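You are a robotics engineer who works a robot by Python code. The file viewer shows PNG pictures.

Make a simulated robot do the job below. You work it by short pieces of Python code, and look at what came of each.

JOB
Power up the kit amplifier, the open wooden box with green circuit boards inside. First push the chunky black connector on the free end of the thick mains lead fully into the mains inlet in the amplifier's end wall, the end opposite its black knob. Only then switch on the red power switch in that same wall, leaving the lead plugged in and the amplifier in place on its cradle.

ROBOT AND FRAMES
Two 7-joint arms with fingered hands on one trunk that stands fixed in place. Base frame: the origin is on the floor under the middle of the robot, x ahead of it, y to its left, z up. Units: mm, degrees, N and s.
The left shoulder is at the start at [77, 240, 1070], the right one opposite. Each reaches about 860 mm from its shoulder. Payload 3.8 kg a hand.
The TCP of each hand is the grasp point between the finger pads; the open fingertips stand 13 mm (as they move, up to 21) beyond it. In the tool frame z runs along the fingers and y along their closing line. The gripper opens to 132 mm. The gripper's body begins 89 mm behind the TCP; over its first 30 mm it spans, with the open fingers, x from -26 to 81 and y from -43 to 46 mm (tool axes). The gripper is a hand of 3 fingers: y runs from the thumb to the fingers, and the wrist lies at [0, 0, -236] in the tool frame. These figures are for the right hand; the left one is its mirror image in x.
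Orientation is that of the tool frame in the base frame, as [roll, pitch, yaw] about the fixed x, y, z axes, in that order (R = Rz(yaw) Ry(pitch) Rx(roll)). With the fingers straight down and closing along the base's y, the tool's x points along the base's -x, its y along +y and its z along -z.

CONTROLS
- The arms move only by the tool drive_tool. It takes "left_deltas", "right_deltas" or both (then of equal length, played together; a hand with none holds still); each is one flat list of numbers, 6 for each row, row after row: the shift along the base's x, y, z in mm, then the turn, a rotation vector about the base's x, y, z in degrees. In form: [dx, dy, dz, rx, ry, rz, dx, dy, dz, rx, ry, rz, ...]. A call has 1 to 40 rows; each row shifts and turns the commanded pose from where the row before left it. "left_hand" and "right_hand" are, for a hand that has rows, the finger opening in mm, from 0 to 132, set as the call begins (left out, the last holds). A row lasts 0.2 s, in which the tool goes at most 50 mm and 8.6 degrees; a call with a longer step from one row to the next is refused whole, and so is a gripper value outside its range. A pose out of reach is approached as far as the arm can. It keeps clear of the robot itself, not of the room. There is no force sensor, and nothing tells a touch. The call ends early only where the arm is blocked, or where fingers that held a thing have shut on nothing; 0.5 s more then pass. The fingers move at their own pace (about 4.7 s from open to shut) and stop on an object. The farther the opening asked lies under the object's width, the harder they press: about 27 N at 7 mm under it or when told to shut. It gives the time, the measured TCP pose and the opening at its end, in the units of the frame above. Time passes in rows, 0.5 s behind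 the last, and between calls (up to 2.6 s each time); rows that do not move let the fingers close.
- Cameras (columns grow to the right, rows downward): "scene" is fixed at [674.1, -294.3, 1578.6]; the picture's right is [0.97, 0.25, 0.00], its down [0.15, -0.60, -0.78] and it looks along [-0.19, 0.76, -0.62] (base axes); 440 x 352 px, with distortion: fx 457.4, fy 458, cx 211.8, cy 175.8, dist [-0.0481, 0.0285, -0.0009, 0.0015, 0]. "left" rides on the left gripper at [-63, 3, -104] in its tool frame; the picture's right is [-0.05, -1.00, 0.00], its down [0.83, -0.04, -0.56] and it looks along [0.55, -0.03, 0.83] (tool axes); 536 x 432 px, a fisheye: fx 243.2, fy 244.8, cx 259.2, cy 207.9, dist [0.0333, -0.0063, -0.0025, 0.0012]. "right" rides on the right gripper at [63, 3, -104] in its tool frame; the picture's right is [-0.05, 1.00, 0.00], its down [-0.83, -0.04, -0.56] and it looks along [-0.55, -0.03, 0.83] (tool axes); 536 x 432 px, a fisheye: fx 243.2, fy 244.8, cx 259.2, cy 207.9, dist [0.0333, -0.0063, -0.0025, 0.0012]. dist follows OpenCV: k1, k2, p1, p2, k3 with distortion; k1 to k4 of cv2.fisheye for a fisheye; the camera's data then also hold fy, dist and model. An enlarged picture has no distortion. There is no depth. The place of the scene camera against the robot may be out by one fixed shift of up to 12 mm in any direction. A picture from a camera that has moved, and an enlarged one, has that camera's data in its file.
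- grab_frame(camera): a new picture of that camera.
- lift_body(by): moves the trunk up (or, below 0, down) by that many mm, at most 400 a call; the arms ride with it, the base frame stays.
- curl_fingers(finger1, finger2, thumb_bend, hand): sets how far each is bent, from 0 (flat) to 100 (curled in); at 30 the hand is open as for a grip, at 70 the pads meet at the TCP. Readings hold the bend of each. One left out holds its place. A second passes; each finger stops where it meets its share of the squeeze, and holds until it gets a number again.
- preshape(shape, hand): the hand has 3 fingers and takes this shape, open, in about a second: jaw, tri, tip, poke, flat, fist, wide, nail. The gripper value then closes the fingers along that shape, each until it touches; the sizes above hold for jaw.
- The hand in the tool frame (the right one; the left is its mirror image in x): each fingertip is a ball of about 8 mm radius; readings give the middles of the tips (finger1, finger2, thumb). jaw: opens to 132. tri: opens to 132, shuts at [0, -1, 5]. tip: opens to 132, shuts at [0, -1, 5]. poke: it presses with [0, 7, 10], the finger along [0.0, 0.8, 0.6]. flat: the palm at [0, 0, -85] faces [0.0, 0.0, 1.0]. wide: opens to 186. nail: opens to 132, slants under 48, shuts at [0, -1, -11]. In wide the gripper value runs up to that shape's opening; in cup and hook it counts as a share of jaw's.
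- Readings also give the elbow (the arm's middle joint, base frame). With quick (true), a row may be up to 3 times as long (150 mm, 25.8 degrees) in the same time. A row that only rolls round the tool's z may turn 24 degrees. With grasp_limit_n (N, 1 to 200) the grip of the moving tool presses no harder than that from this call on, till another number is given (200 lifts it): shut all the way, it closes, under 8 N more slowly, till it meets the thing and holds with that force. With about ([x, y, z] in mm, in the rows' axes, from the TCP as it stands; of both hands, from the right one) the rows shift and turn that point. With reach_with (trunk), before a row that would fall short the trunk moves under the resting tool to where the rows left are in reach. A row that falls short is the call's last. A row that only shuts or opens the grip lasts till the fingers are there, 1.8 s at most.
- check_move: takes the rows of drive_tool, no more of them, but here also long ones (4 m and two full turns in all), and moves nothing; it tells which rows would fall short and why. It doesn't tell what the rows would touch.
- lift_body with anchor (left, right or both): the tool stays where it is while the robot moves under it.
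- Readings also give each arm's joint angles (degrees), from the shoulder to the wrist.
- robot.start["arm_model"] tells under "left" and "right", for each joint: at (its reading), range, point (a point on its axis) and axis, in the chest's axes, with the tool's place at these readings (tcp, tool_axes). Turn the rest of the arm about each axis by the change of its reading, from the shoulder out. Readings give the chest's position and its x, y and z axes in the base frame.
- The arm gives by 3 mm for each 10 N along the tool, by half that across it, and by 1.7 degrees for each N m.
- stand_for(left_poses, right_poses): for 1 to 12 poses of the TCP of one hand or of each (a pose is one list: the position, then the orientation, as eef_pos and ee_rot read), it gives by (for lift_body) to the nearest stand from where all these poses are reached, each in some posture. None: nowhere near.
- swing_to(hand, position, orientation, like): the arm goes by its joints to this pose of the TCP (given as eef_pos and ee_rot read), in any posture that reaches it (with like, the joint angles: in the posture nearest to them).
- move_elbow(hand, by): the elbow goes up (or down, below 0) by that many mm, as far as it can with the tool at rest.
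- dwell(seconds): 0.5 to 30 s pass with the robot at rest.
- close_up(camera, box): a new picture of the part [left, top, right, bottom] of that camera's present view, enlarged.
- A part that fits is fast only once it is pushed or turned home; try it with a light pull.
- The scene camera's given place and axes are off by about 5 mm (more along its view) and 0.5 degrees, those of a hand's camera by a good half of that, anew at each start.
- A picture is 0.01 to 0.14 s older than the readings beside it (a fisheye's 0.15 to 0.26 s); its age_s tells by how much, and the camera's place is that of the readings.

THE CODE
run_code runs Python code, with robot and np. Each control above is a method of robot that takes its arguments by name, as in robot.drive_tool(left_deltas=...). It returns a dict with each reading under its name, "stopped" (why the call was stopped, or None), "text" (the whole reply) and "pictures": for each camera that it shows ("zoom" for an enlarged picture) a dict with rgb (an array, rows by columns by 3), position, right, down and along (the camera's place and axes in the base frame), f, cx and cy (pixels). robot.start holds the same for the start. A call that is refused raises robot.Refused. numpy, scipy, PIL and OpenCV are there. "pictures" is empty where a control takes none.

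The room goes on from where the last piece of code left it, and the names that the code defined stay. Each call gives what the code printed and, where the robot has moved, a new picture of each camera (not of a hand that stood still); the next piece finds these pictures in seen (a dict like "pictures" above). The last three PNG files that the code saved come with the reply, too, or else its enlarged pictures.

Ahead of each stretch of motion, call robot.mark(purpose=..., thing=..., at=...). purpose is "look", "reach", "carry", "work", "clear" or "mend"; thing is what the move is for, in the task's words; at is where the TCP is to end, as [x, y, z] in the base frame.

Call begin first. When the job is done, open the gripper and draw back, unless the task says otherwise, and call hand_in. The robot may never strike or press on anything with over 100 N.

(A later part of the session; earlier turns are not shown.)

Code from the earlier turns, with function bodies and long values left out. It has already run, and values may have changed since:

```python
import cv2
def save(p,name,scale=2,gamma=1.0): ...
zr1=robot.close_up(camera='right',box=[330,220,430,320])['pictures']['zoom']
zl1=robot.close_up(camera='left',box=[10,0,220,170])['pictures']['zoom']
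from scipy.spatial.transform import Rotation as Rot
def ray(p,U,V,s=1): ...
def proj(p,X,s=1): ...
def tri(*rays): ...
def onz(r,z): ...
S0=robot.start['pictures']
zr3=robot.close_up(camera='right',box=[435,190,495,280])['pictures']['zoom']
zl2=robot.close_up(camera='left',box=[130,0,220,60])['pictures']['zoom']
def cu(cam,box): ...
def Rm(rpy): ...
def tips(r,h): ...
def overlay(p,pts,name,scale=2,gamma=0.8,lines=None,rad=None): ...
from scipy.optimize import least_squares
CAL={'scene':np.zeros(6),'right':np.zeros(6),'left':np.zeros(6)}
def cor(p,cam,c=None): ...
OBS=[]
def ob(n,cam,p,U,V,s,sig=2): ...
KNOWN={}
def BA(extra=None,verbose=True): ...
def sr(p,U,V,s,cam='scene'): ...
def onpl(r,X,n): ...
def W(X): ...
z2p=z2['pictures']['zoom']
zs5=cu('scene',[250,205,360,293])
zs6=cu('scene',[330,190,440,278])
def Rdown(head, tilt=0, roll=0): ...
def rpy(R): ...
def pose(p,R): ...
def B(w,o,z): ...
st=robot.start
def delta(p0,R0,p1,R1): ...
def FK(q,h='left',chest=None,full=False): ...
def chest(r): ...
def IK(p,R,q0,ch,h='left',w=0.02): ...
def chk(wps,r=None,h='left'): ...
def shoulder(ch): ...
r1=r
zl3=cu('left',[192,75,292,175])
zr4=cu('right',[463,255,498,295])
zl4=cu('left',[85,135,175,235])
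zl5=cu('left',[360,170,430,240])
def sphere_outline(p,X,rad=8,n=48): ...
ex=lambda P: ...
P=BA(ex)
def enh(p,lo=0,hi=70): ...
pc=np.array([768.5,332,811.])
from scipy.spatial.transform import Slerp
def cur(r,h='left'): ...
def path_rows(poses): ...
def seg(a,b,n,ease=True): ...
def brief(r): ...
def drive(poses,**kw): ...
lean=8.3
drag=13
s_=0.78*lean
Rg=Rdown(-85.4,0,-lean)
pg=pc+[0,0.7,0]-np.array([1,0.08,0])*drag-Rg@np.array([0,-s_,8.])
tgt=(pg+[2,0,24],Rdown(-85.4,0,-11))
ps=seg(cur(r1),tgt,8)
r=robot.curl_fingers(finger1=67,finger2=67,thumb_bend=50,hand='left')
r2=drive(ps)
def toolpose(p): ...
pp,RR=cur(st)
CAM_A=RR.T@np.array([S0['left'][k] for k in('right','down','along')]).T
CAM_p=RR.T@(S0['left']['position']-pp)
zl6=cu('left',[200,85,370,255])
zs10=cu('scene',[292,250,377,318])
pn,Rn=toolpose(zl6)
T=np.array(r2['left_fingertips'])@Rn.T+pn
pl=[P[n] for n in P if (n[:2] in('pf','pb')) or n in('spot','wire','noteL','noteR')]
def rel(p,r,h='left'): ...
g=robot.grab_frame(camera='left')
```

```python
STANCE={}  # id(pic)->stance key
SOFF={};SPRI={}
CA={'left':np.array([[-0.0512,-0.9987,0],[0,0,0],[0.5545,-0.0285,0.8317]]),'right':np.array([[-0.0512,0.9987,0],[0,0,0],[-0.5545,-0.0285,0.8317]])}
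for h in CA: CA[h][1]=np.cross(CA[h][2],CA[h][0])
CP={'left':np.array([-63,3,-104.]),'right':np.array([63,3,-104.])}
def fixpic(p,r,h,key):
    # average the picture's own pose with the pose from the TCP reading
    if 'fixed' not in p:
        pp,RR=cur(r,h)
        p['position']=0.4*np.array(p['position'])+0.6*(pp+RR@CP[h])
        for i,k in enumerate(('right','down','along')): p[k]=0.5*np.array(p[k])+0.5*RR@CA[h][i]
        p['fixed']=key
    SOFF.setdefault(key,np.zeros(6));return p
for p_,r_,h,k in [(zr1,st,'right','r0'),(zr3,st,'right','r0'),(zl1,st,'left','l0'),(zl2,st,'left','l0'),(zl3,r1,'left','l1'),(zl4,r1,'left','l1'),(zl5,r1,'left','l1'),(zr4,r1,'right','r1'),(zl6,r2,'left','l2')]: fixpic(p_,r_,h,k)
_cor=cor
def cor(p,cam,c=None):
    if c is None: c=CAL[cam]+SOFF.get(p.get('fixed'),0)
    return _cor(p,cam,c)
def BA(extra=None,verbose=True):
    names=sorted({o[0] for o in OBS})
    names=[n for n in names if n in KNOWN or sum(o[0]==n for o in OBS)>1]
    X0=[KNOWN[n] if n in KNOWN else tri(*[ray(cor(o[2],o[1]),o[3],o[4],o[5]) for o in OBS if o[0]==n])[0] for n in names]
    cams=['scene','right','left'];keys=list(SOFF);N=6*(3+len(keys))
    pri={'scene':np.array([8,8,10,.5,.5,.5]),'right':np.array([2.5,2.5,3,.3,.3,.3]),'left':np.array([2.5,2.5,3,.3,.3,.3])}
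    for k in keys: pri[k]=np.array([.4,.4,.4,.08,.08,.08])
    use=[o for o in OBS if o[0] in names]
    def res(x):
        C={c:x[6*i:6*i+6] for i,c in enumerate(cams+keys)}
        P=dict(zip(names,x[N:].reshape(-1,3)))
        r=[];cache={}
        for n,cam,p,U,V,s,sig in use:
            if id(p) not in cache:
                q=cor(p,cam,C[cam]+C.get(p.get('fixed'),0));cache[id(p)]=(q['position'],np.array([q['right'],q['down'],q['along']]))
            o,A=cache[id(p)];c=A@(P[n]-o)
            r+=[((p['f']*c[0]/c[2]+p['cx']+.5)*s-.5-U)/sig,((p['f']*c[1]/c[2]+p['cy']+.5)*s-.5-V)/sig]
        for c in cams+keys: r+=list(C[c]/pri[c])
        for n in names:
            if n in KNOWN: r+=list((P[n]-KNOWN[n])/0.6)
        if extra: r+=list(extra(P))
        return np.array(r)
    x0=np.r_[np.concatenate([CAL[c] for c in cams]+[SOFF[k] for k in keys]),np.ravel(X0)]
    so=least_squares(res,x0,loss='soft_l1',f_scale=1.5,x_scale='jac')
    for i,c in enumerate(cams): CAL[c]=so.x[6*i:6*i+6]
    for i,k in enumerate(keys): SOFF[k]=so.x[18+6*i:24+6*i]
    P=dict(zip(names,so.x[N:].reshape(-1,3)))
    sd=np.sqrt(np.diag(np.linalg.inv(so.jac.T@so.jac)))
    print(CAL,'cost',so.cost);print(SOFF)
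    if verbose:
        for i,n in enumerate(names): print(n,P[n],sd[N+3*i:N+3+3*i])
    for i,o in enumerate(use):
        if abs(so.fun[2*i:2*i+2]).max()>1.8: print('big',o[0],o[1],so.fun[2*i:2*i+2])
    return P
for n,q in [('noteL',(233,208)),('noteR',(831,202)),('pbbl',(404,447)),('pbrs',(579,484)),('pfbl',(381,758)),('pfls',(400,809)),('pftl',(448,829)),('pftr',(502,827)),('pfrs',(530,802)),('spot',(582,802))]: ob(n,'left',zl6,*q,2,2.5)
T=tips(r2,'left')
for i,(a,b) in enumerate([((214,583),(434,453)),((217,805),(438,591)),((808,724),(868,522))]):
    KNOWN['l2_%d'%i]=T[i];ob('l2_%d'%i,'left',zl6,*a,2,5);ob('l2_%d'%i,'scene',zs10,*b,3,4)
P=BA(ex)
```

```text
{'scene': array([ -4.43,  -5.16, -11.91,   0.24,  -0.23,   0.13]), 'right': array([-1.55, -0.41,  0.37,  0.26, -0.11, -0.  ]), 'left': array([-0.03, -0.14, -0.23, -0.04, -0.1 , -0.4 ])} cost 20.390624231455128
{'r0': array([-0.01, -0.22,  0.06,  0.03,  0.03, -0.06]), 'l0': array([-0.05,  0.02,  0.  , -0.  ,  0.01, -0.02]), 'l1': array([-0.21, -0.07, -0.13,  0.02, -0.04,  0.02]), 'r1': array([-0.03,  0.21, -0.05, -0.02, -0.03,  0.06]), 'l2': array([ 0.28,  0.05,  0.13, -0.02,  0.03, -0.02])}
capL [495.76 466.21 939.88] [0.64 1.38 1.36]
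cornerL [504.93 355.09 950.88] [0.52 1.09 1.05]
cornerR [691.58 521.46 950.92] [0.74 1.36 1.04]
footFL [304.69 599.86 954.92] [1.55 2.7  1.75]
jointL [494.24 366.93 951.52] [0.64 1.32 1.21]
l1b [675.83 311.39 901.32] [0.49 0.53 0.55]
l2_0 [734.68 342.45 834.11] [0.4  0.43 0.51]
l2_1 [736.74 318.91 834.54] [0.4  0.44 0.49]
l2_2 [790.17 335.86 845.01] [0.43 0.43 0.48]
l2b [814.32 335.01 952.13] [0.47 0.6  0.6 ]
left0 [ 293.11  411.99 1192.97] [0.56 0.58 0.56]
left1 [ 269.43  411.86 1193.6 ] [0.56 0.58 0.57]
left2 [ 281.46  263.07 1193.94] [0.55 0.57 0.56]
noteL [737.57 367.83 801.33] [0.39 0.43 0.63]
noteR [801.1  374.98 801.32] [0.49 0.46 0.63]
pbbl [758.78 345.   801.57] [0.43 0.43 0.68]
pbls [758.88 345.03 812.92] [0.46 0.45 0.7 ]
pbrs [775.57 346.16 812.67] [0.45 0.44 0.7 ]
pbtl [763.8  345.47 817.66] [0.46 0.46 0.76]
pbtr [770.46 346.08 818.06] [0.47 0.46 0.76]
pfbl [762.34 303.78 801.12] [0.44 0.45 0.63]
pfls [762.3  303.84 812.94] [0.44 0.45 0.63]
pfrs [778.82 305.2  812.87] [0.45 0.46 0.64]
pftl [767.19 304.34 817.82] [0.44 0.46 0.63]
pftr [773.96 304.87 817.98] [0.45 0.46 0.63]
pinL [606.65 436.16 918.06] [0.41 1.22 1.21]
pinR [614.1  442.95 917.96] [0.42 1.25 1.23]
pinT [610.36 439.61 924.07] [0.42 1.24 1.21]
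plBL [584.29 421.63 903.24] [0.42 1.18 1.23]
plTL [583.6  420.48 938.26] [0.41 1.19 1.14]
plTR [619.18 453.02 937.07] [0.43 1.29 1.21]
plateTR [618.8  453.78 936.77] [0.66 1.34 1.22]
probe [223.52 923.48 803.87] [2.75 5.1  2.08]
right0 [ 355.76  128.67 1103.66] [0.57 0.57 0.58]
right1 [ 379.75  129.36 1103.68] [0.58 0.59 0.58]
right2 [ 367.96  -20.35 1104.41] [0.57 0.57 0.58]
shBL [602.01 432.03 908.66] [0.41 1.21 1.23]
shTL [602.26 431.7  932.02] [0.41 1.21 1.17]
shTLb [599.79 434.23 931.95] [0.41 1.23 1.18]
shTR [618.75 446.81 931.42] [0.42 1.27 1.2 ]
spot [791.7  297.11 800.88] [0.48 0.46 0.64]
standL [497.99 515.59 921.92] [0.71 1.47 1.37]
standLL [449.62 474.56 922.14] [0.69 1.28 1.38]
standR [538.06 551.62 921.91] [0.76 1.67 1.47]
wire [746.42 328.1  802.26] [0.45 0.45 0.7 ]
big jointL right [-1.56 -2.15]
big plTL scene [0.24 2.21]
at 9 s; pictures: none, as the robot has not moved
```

```python
Rg=Rdown(-85.4,0,-7.8);pg=np.array([746.2,330.2,817.0])
start=(np.array([747.5,331.8,841.4]),cur(r2)[1])
ps=seg(start,(pg,Rg),5)
print(robot.check_move(left_deltas=path_rows(ps).ravel().tolist())['text'],IK(pg,Rg,np.array(r2['left_joint angles']),chest(r2)))
r=robot.curl_fingers(finger1=72,finger2=72,hand='left');brief(r)
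r3=drive(ps);print(tips(r3,'left'),FK(r3['left_joint angles'],'left',chest(r3))[0])
def look(r,key,lb=[200,115,360,275],sb=[300,268,366,321]):
    a=fixpic(cu('left',lb),r,'left',key);b=cu('scene',sb)
    save(a,'a.png',2,0.6);save(b,'b.png',3,0.6);return a,b
zl7,zs11=look(r3,'l3')
```

```text
every row is in reach
left fingertips at the last pose, as now bent (base frame): [[735.0, 341.0, 810.0], [737.0, 317.0, 810.0], [790.0, 333.0, 819.0]] (array([121.48,  46.97, -66.4 ,  23.47, -98.21,  89.9 ,   7.9 ]), np.float64(0.009544080829442728), np.float64(0.0043926494996318465))
t 10.0 stopped None
  left_eef_pos [747.4, 331.7, 841.0]
  left_ee_rot [-169.1, 0.2, -85.3]
  left_opening 33.6
  left_shape fingers
  left_bend [72.0, 72.0, 50.0]
  left_fingertips [[-11.7, 5.1, 3.1], [12.2, 5.0, 2.7], [-0.8, -42.8, 4.4]]
  left_joint angles [121.5, 51.9, -66.0, 33.2, -98.5, 89.5, 12.9]
  chest position [58.1, -0.3, 982.9]
t 11.4 stopped None
  left_eef_pos [746.7, 329.4, 817.2]
  left_ee_rot [-171.9, -0.4, -85.5]
  left_opening 33.6
  left_shape fingers
  left_bend [72.0, 72.0, 50.0]
  left_fingertips [[-11.7, 5.1, 3.1], [12.2, 5.0, 2.7], [-0.8, -42.8, 4.4]]
  left_joint angles [121.2, 47.4, -66.2, 24.1, -97.8, 89.6, 8.0]
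  chest position [58.1, -0.3, 982.9]
[[741.19 340.68 813.33]
 [743.1  316.86 813.91]
 [789.5  333.58 818.87]] [746.66 330.17 816.24]
at 11 s; pictures: scene, left, a.png, b.png
```

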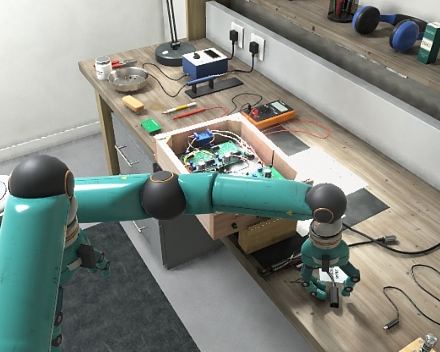

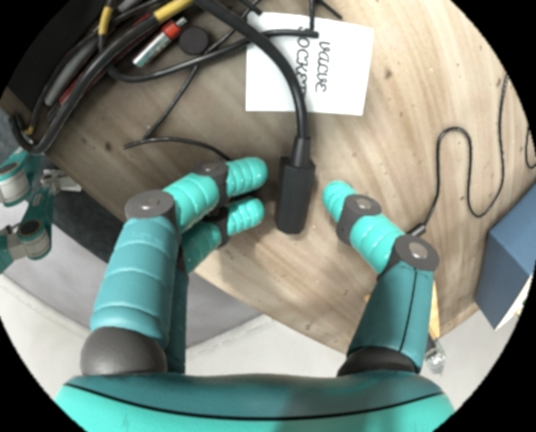

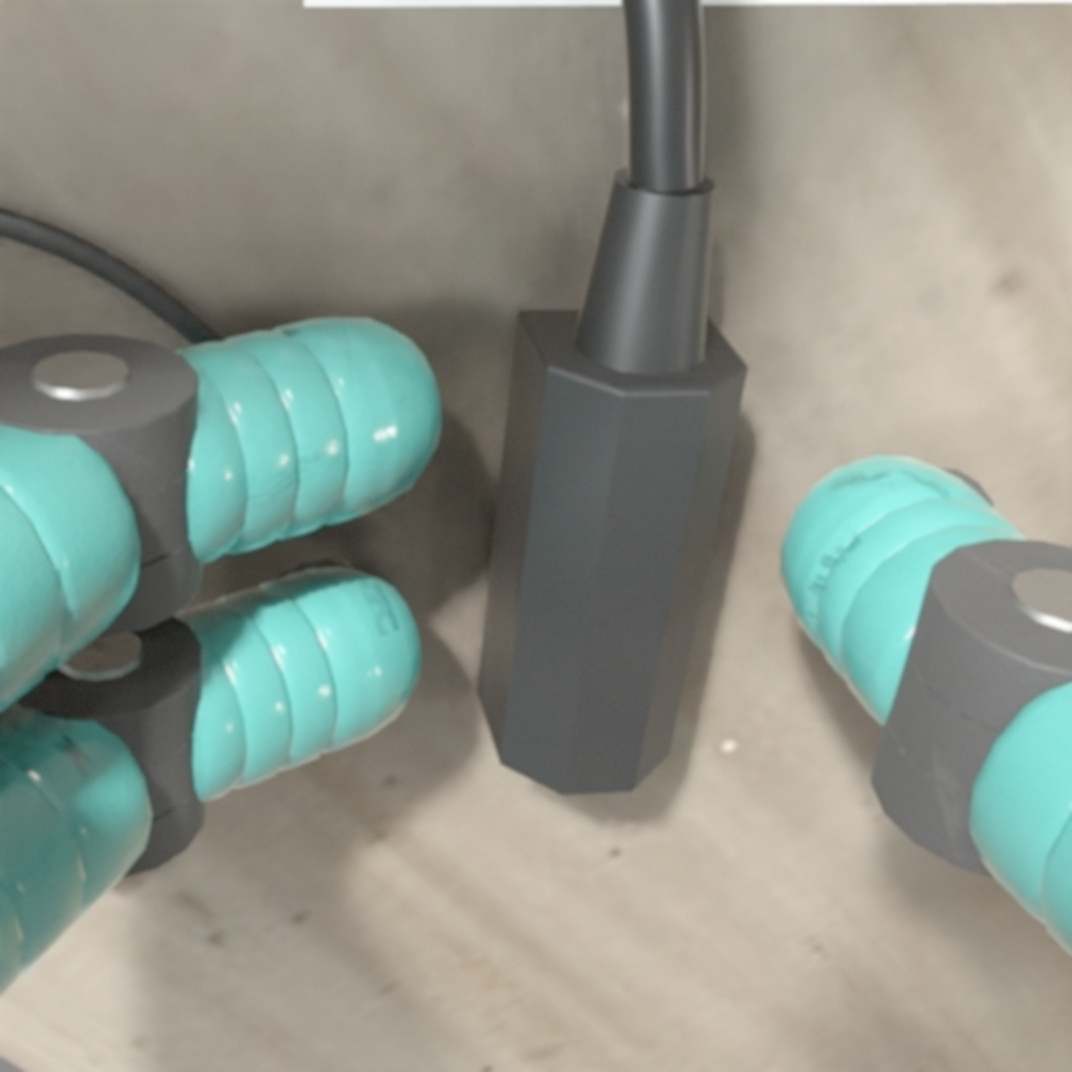

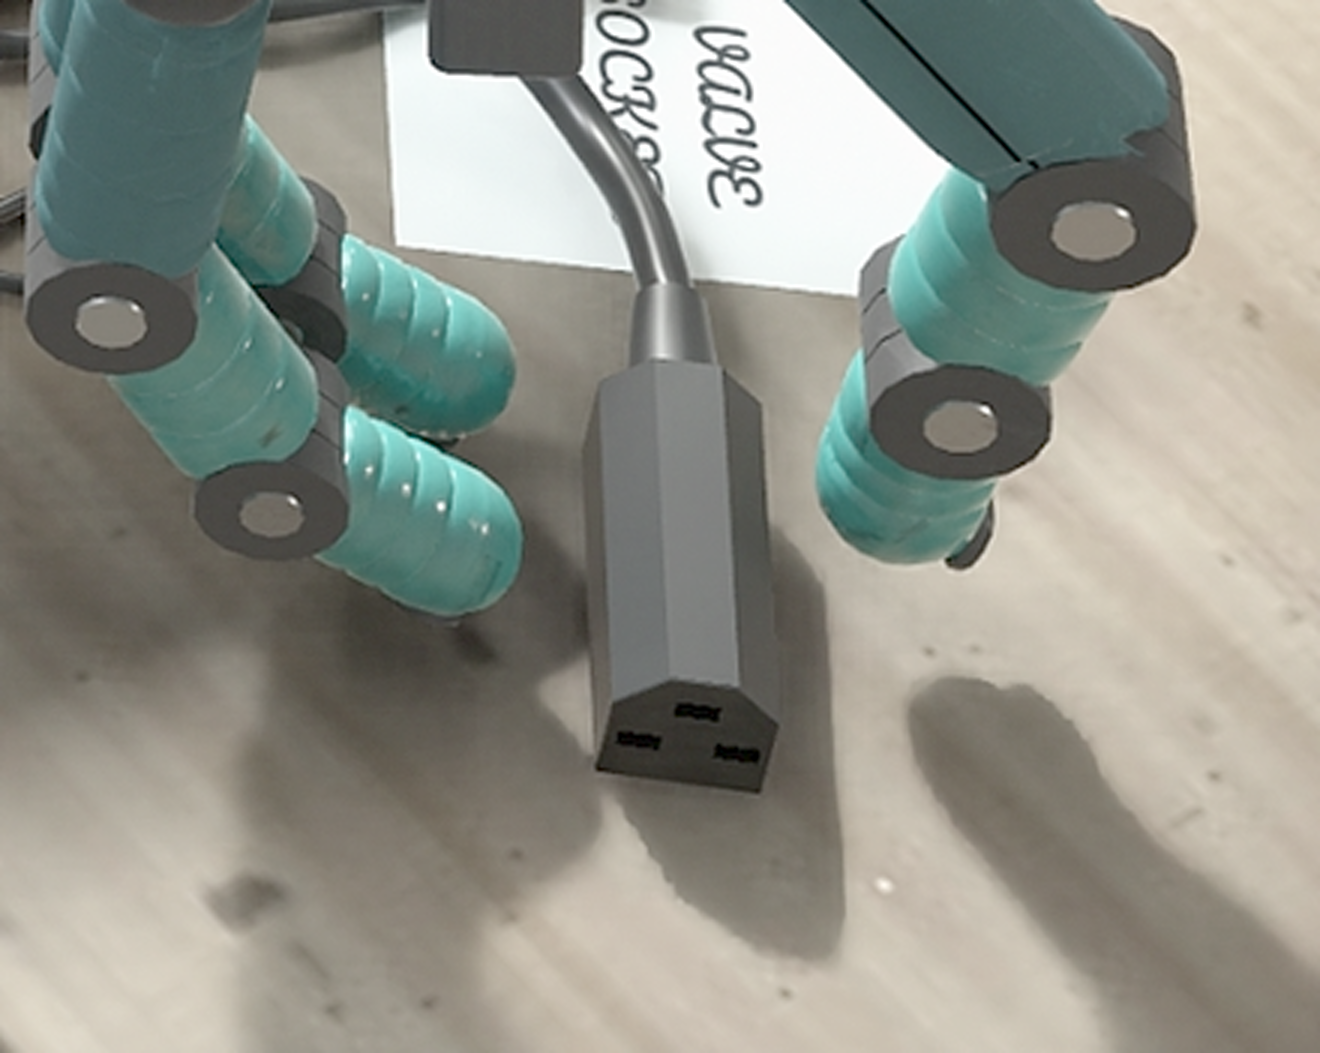

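```python
r=robot.drive_tool(left_deltas=[-0.2,0.3,-1.9,0,0,0]*2);brief(r)
r4=robot.curl_fingers(thumb_bend=58,hand='left');brief(r4);print(tips(r4,'left'))
zl8,zs12=look(r4,'l4')
```

```text
t 12.1 stopped None
  left_eef_pos [746.5, 331.6, 813.0]
  left_ee_rot [-171.9, -0.4, -85.5]
  left_opening 33.6
  left_shape fingers
  left_bend [72.0, 72.0, 50.0]
  left_fingertips [[-11.7, 5.1, 3.1], [12.2, 5.0, 2.7], [-0.8, -42.8, 4.4]]
  left_joint angles [120.7, 47.7, -66.2, 25.0, -97.8, 89.2, 8.5]
  chest position [58.1, -0.3, 982.9]
t 13.0 stopped None
  left_eef_pos [746.6, 331.8, 813.2]
  left_ee_rot [-171.9, -0.4, -85.5]
  left_opening 22.2
  left_shape fingers
  left_bend [72.0, 72.0, 57.0]
  left_fingertips [[-11.7, 5.1, 3.1], [12.2, 5.0, 2.7], [-0.4, -31.6, 3.9]]
  left_joint angles [120.7, 47.7, -66.2, 25.0, -97.8, 89.2, 8.5]
  chest position [58.1, -0.3, 982.9]
[[741.09 343.08 809.33]
 [743.   319.26 809.91]
 [778.3  334.7  813.79]]
at 13 s; pictures: scene, left, a.png, b.png
```

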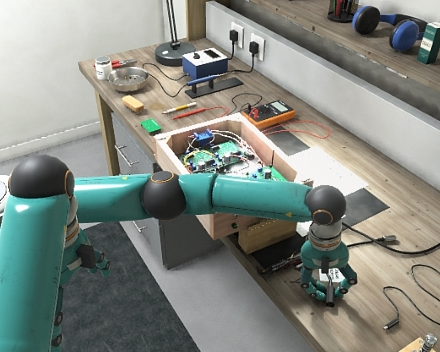

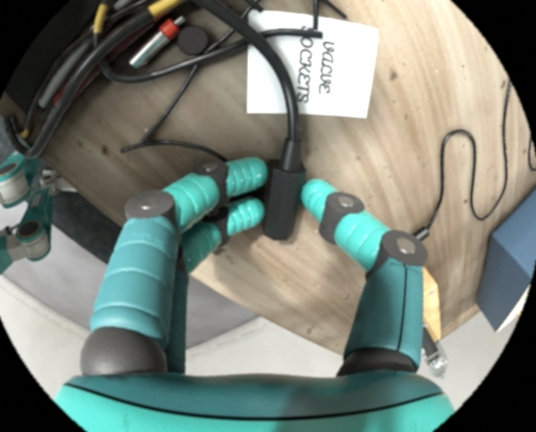

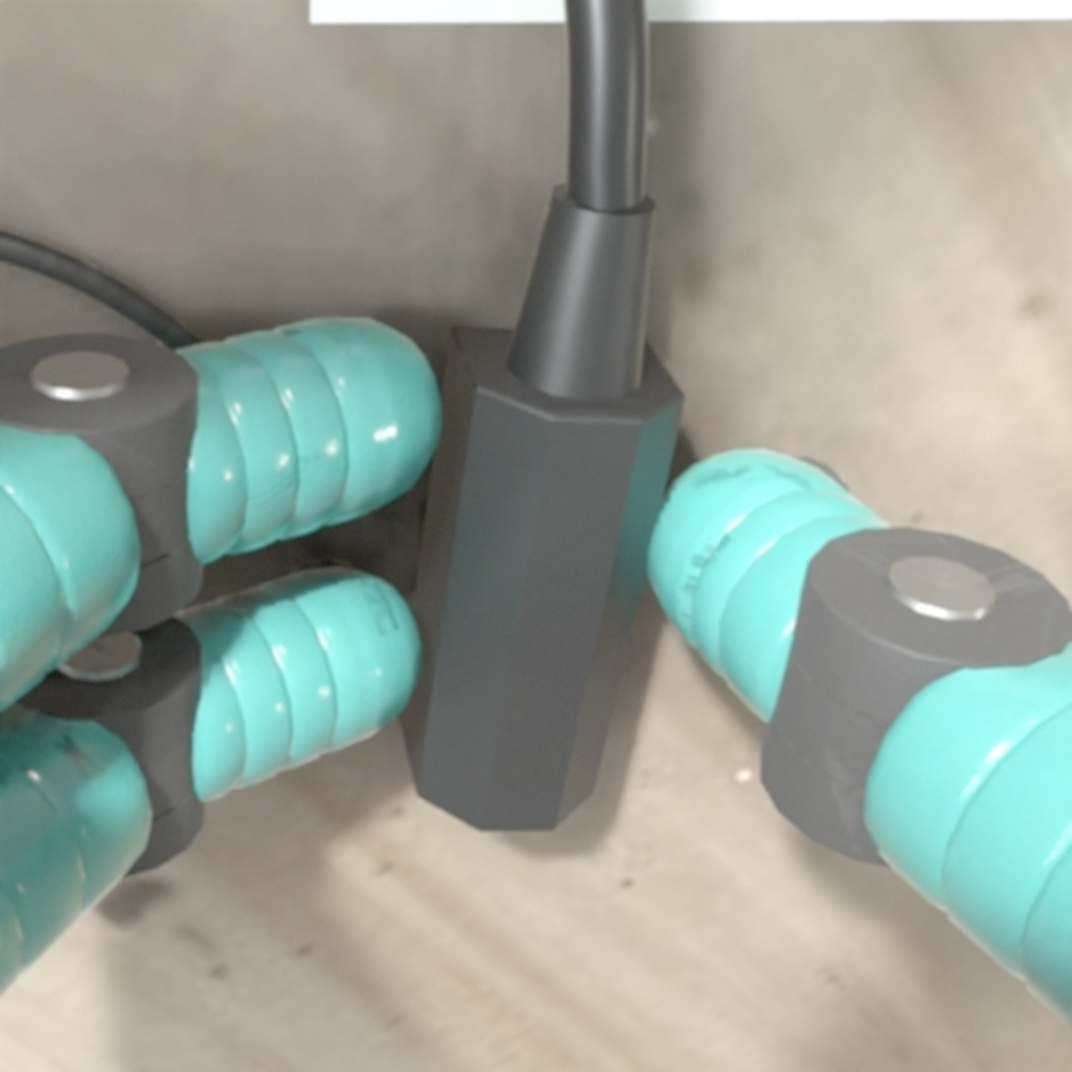

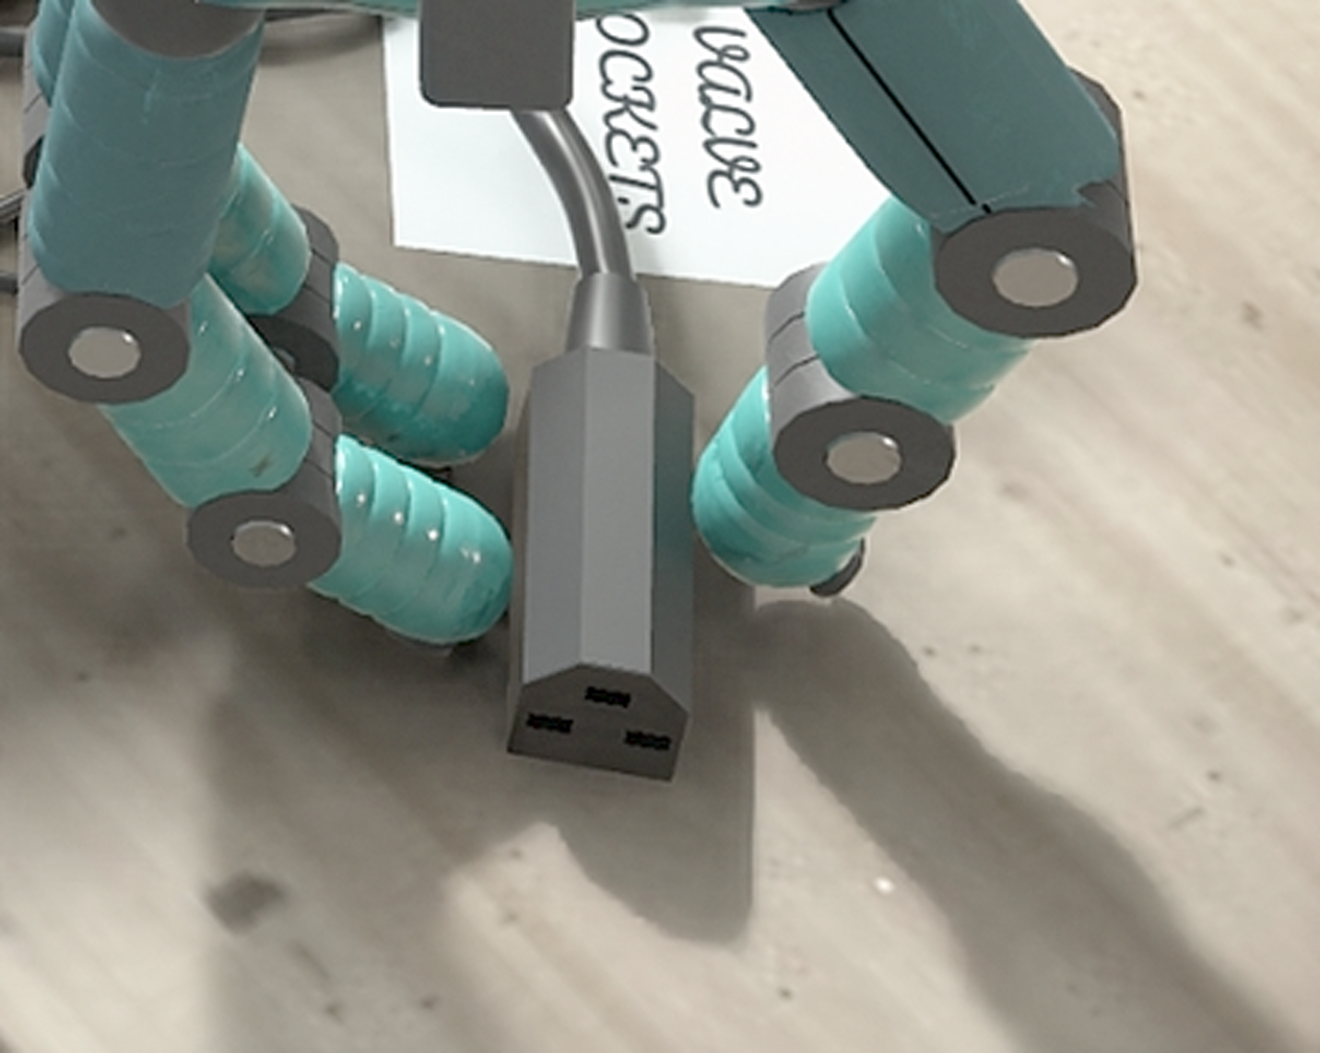

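```python
HW,HS,HT,TW,PL=8.35,11.7,16.8,3.4,41.3
# model: x forward (origin at the centre of the front face), y to the connector's left, z up
PM={}
for e,x in(('f',0),('b',-PL)):
    for n,(y,z) in dict(bl=(-HW,0),br=(HW,0),ls=(-HW,HS),rs=(HW,HS),tl=(-TW,HT),tr=(TW,HT)).items(): PM[e+n]=np.array([x,y,z-HT/2])
def fitplug(obs,p0,R0):
    def f(x):
        R=Rot.from_rotvec(x[3:]).as_matrix()@R0
        return np.concatenate([(proj(c,R@PM[n]+p0+x[:3],s)[0]-q) for c,s,d in obs for n,q in d.items()])
    so=least_squares(f,np.zeros(6));print('rms px',np.sqrt(np.mean(so.fun**2)))
    return p0+so.x[:3],Rot.from_rotvec(so.x[3:]).as_matrix()@R0
def pluglines(p,R):
    o=['bl','br','rs','tr','tl','ls','bl']
    L=[np.array([PM[e+n] for n in o]) for e in 'fb']+[np.array([PM['f'+n],PM['b'+n]]) for n in o[:-1]]
    return [l@R.T+p for l in L]
def intool(p):
    # the left camera picture re-expressed in the tool frame
    q=dict(p);q['position']=CP['left'].copy();q['right'],q['down'],q['along']=CA['left'];q.pop('fixed',None);return cor(q,'left')
dl=dict(bbl=(453,326),bls=(477,390),btl=(552,419),btr=(641,419),brs=(684,397),fls=(419,796),ftl=(480,829),ftr=(554,829),frs=(594,794))
ds=dict(fbl=(507,751),fbr=(671,779),frs=(689,712),ftr=(651,673),ftl=(582,662),fls=(523,680),btl=(586,347),btr=(654,356),brs=(694,395),bls=(532,368))
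pp,Rp=fitplug([(intool(zl8),2,dl)],np.array([27,-12,4.]),Rm([180,0,0]));print('tool',pp,rpy(Rp))
print('tips in plug frame',(np.array(r4['left_fingertips'])-pp)@Rp)
pp,Rp=fitplug([(cor(zl8,'left'),2,dl),(cor(zs12,'scene'),3,ds)],np.array([762,304,809.]),Rm([0,0,-87]));print('world',pp,rpy(Rp))
print('tips in plug frame',(tips(r4,'left')-pp)@Rp)
```

```text
rms px 1.3688038600244086
tool [ 26.61 -12.29   6.91] [172.68  -0.22   2.3 ]
tips in plug frame [[-37.59 -19.22   1.23]
 [-13.72 -18.23   1.85]
 [-27.77  17.7    5.2 ]]
rms px 1.9296144244264406
world [761.84 305.08 808.58] [ -0.1   -0.26 -88.08]
tips in plug frame [[-38.66 -19.47   0.89]
 [-14.79 -18.35   1.36]
 [-29.02  17.44   5.37]]
at 13 s; pictures: none, as the robot has not moved
```

```python
r=robot.curl_fingers(thumb_bend=68,hand='left');brief(r)
r5=r
zl9,zs13=look(r5,'l5')
```

```text
t 14.3 stopped None
  left_eef_pos [746.7, 331.1, 815.4]
  left_ee_rot [-172.1, -0.1, -85.5]
  left_opening 14.9
  left_shape fingers
  left_bend [69.0, 69.0, 67.0]
  left_fingertips [[-12.3, 9.8, 4.5], [12.5, 10.4, 4.1], [-0.2, -18.3, 5.9]]
  left_joint angles [121.5, 46.2, -66.5, 21.8, -98.1, 89.4, 6.9]
  chest position [58.0, -0.6, 982.9]
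at 14 s; pictures: scene, left, a.png, b.png
```

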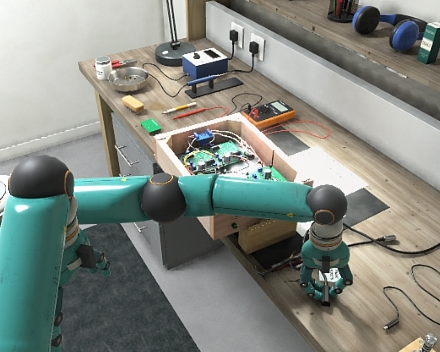

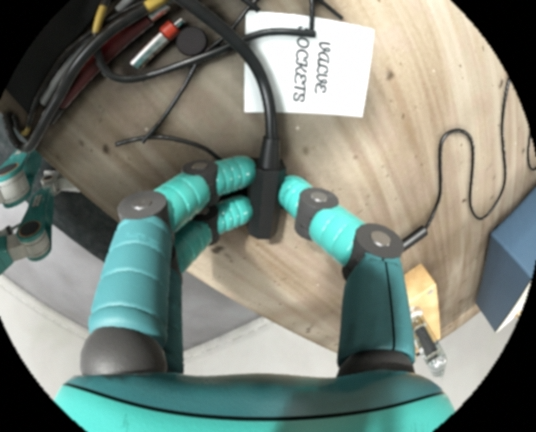

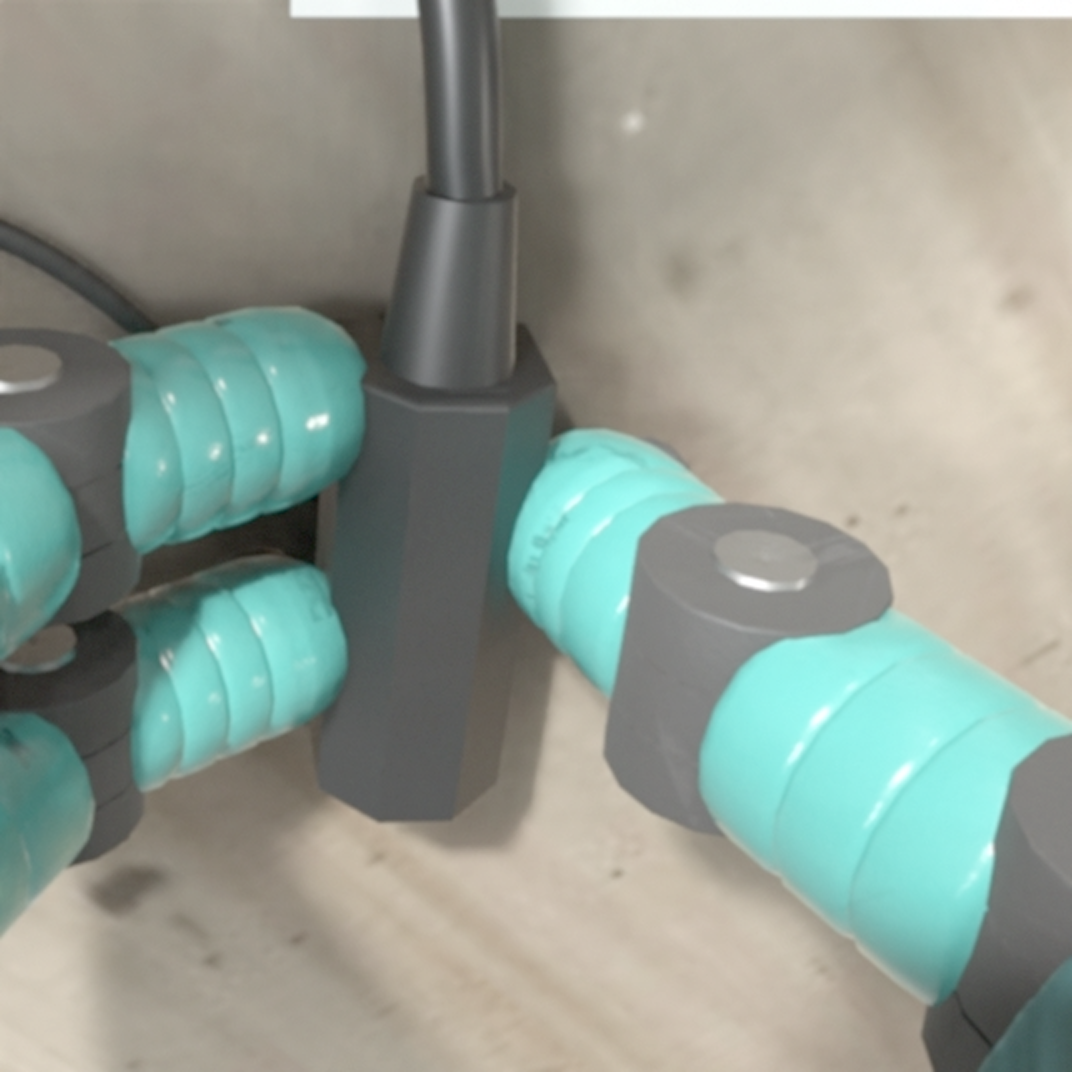

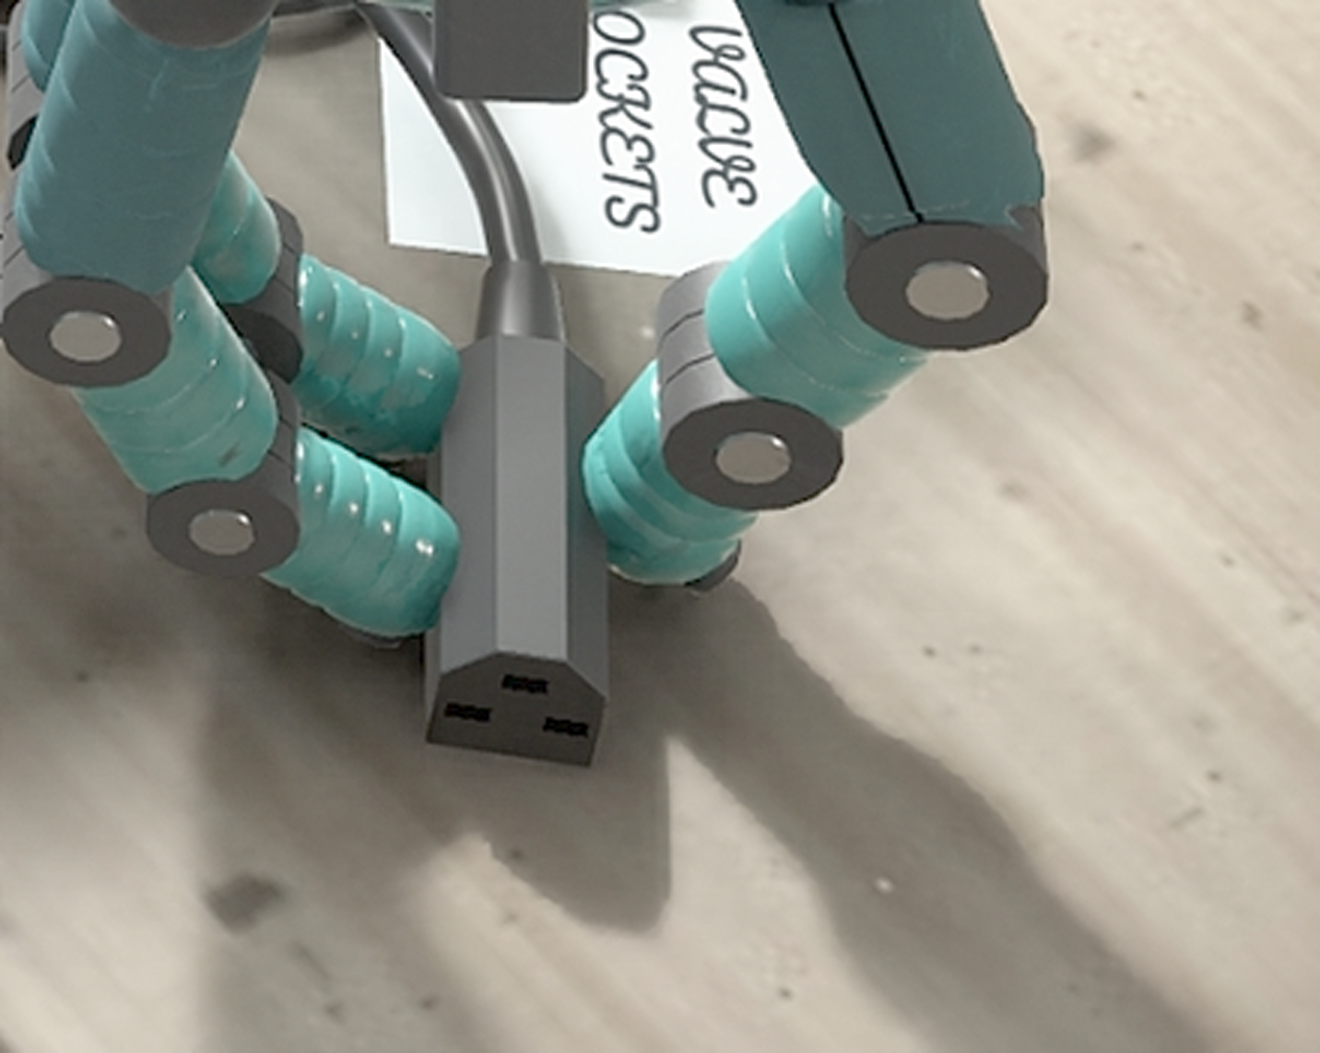

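```python
zs5b=cu('scene',[250,205,360,293]);zs6b=cu('scene',[330,190,440,278])
def ana(a,b,name,sc=3):
    g=lambda p:(255*(cv2.cvtColor(p['rgb'],cv2.COLOR_RGB2GRAY)/255.)**0.6).astype(np.uint8)
    save(np.dstack([g(a),g(b),g(b)]),name,sc)
ana(zs5,zs5b,'a.png');ana(zs6,zs6b,'b.png')
zw=cu('left',[0,0,536,432]);save(zw,'c.png',2,0.7)
dl=dict(btl=(414,408),btr=(506,408),brs=(556,386),bbr=(523,322),fls=(321,788),ftl=(381,821),ftr=(453,820),frs=(496,783))
ds=dict(fbl=(426,741),fbr=(590,766),frs=(607,699),ftr=(567,661),ftl=(498,651),fls=(441,671),btl=(497,335),btr=(564,342),brs=(604,380))
pp,Rp=fitplug([(intool(zl9),2,dl)],np.array([27,-12,4.]),Rm([180,0,0]));print('tool',pp,rpy(Rp))
print('tips in plug frame',(np.array(r5['left_fingertips'])-pp)@Rp)
pp,Rp=fitplug([(cor(zl9,'left'),2,dl),(cor(zs13,'scene'),3,ds)],np.array([762,304,809.]),Rm([0,0,-87]));print('world',pp,rpy(Rp))
pt,Rt=cur(r5);print(Rt.T@(pp-pt),rpy(Rt.T@Rp))
```

```text
rms px 1.6268398987080552
tool [26.59 -3.09  7.5 ] [172.6   -0.29   0.76]
tips in plug frame [[-38.73 -13.66   1.06]
 [-13.92 -14.     1.54]
 [-26.99  14.54   3.37]]
rms px 1.6020474154983244
world [753.47 304.58 808.3 ] [  0.02   0.11 -86.51]
[26.96 -3.64  7.72] [172.12  -0.07   1.03]
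at 14 s; pictures: a.png, b.png, c.png
```

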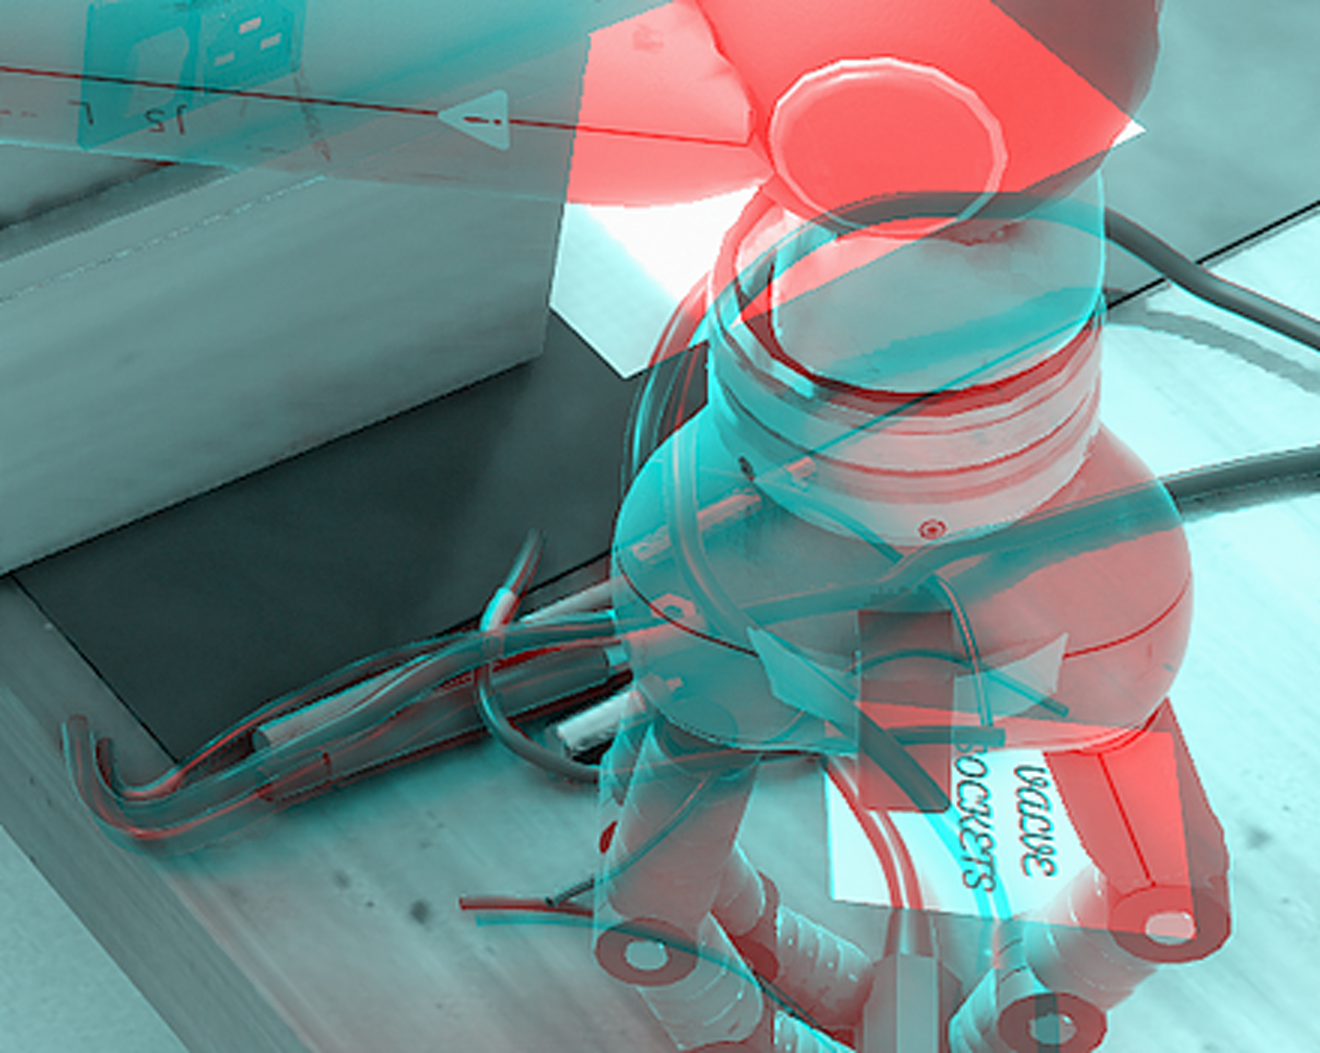

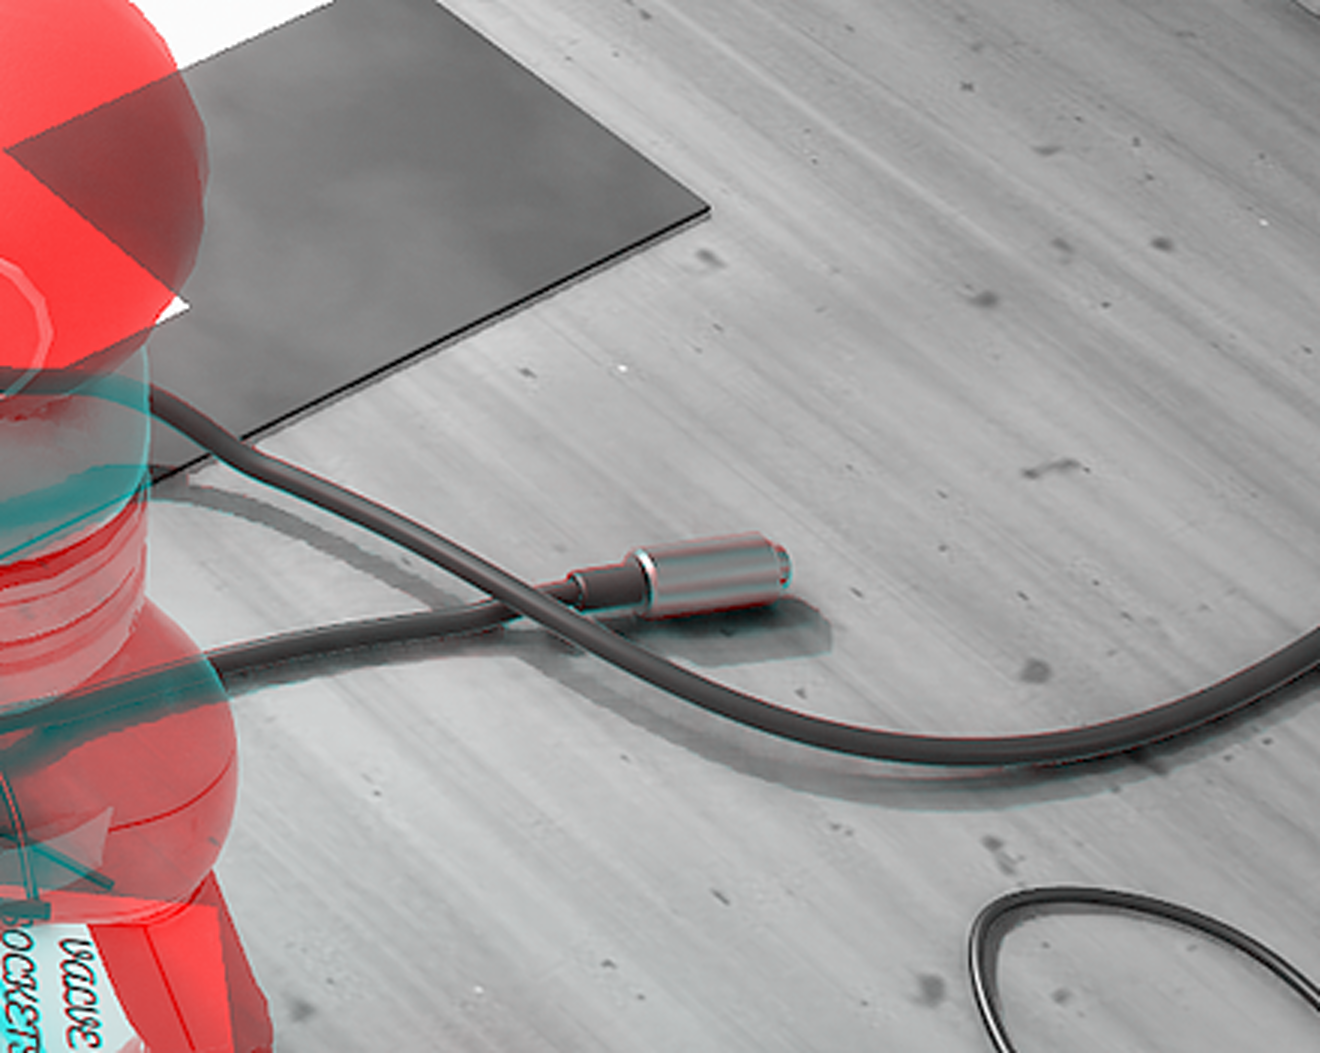

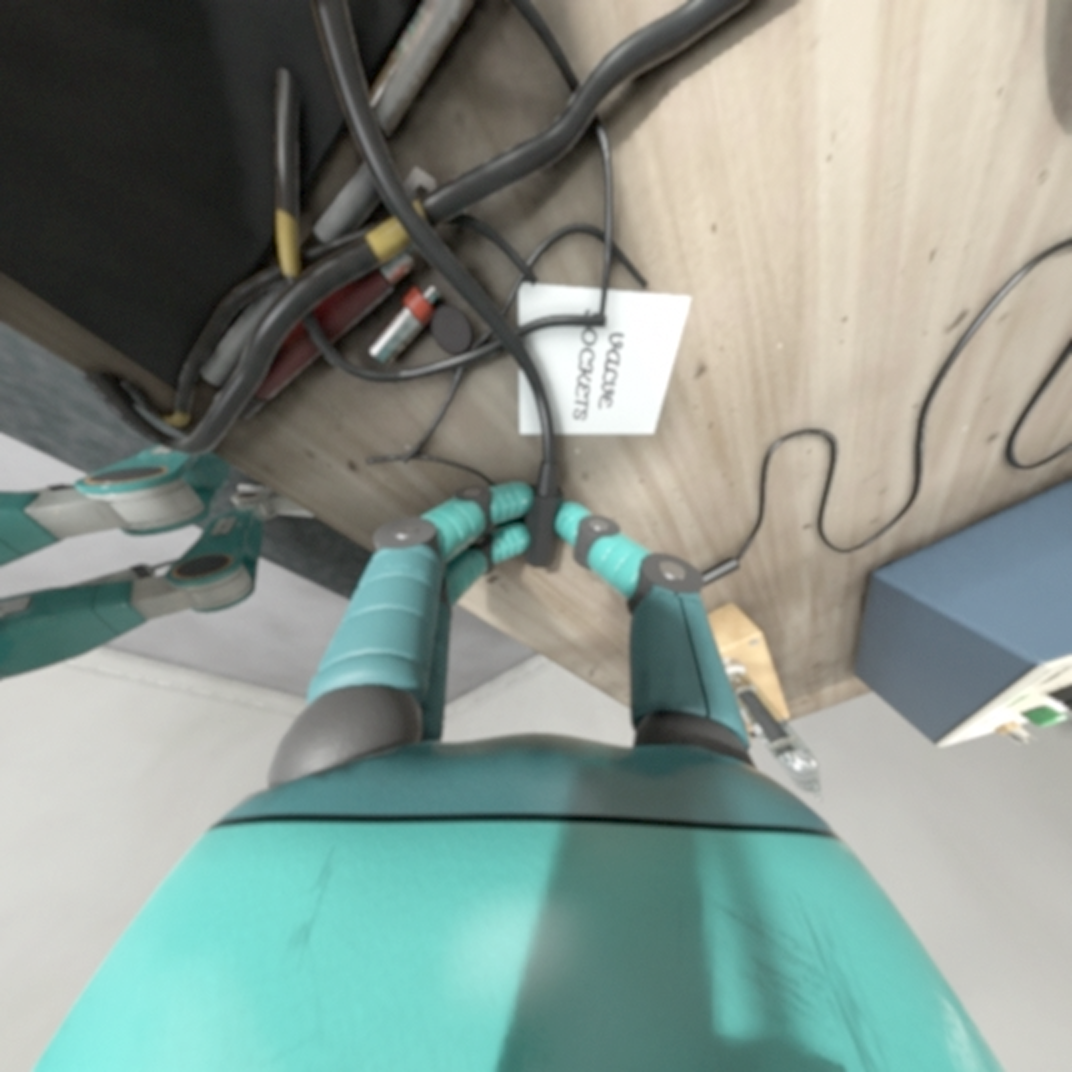

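```python
robot.mark(purpose='carry',thing='black mains connector',at=[642,412,928])
a=(np.array([746.5,331,813.5]),cur(r5)[1])
ps=seg(a,(np.array([745,333,925.]),Rdown(-85.4,0,-19)),10)
print(robot.check_move(left_deltas=path_rows(ps).ravel().tolist())['text'])
r6=drive(ps)
zl10=fixpic(cu('left',[190,115,350,275]),r6,'left','l6');save(zl10,'a.png',2,0.6)
z2b=cu('scene',[250,200,440,352]);save(z2b,'b.png',3,0.7);ana(z2p,z2b,'c.png')
```

```text
every row is in reach
left fingertips at the last pose, as now bent (base frame): [[737.0, 344.0, 918.0], [739.0, 320.0, 918.0], [765.0, 334.0, 925.0]]
t 16.7 stopped None
  left_eef_pos [746.1, 332.1, 924.8]
  left_ee_rot [-160.9, -0.1, -85.5]
  left_opening 14.9
  left_shape fingers
  left_bend [69.0, 69.0, 67.0]
  left_fingertips [[-11.4, 10.4, 4.7], [11.5, 11.3, 3.4], [0.2, -17.1, 5.4]]
  left_joint angles [125.9, 59.8, -64.4, 47.0, -99.5, 90.5, 19.5]
  chest position [58.1, -0.3, 982.8]
at 17 s; pictures: scene, left, a.png, b.png, c.png
```

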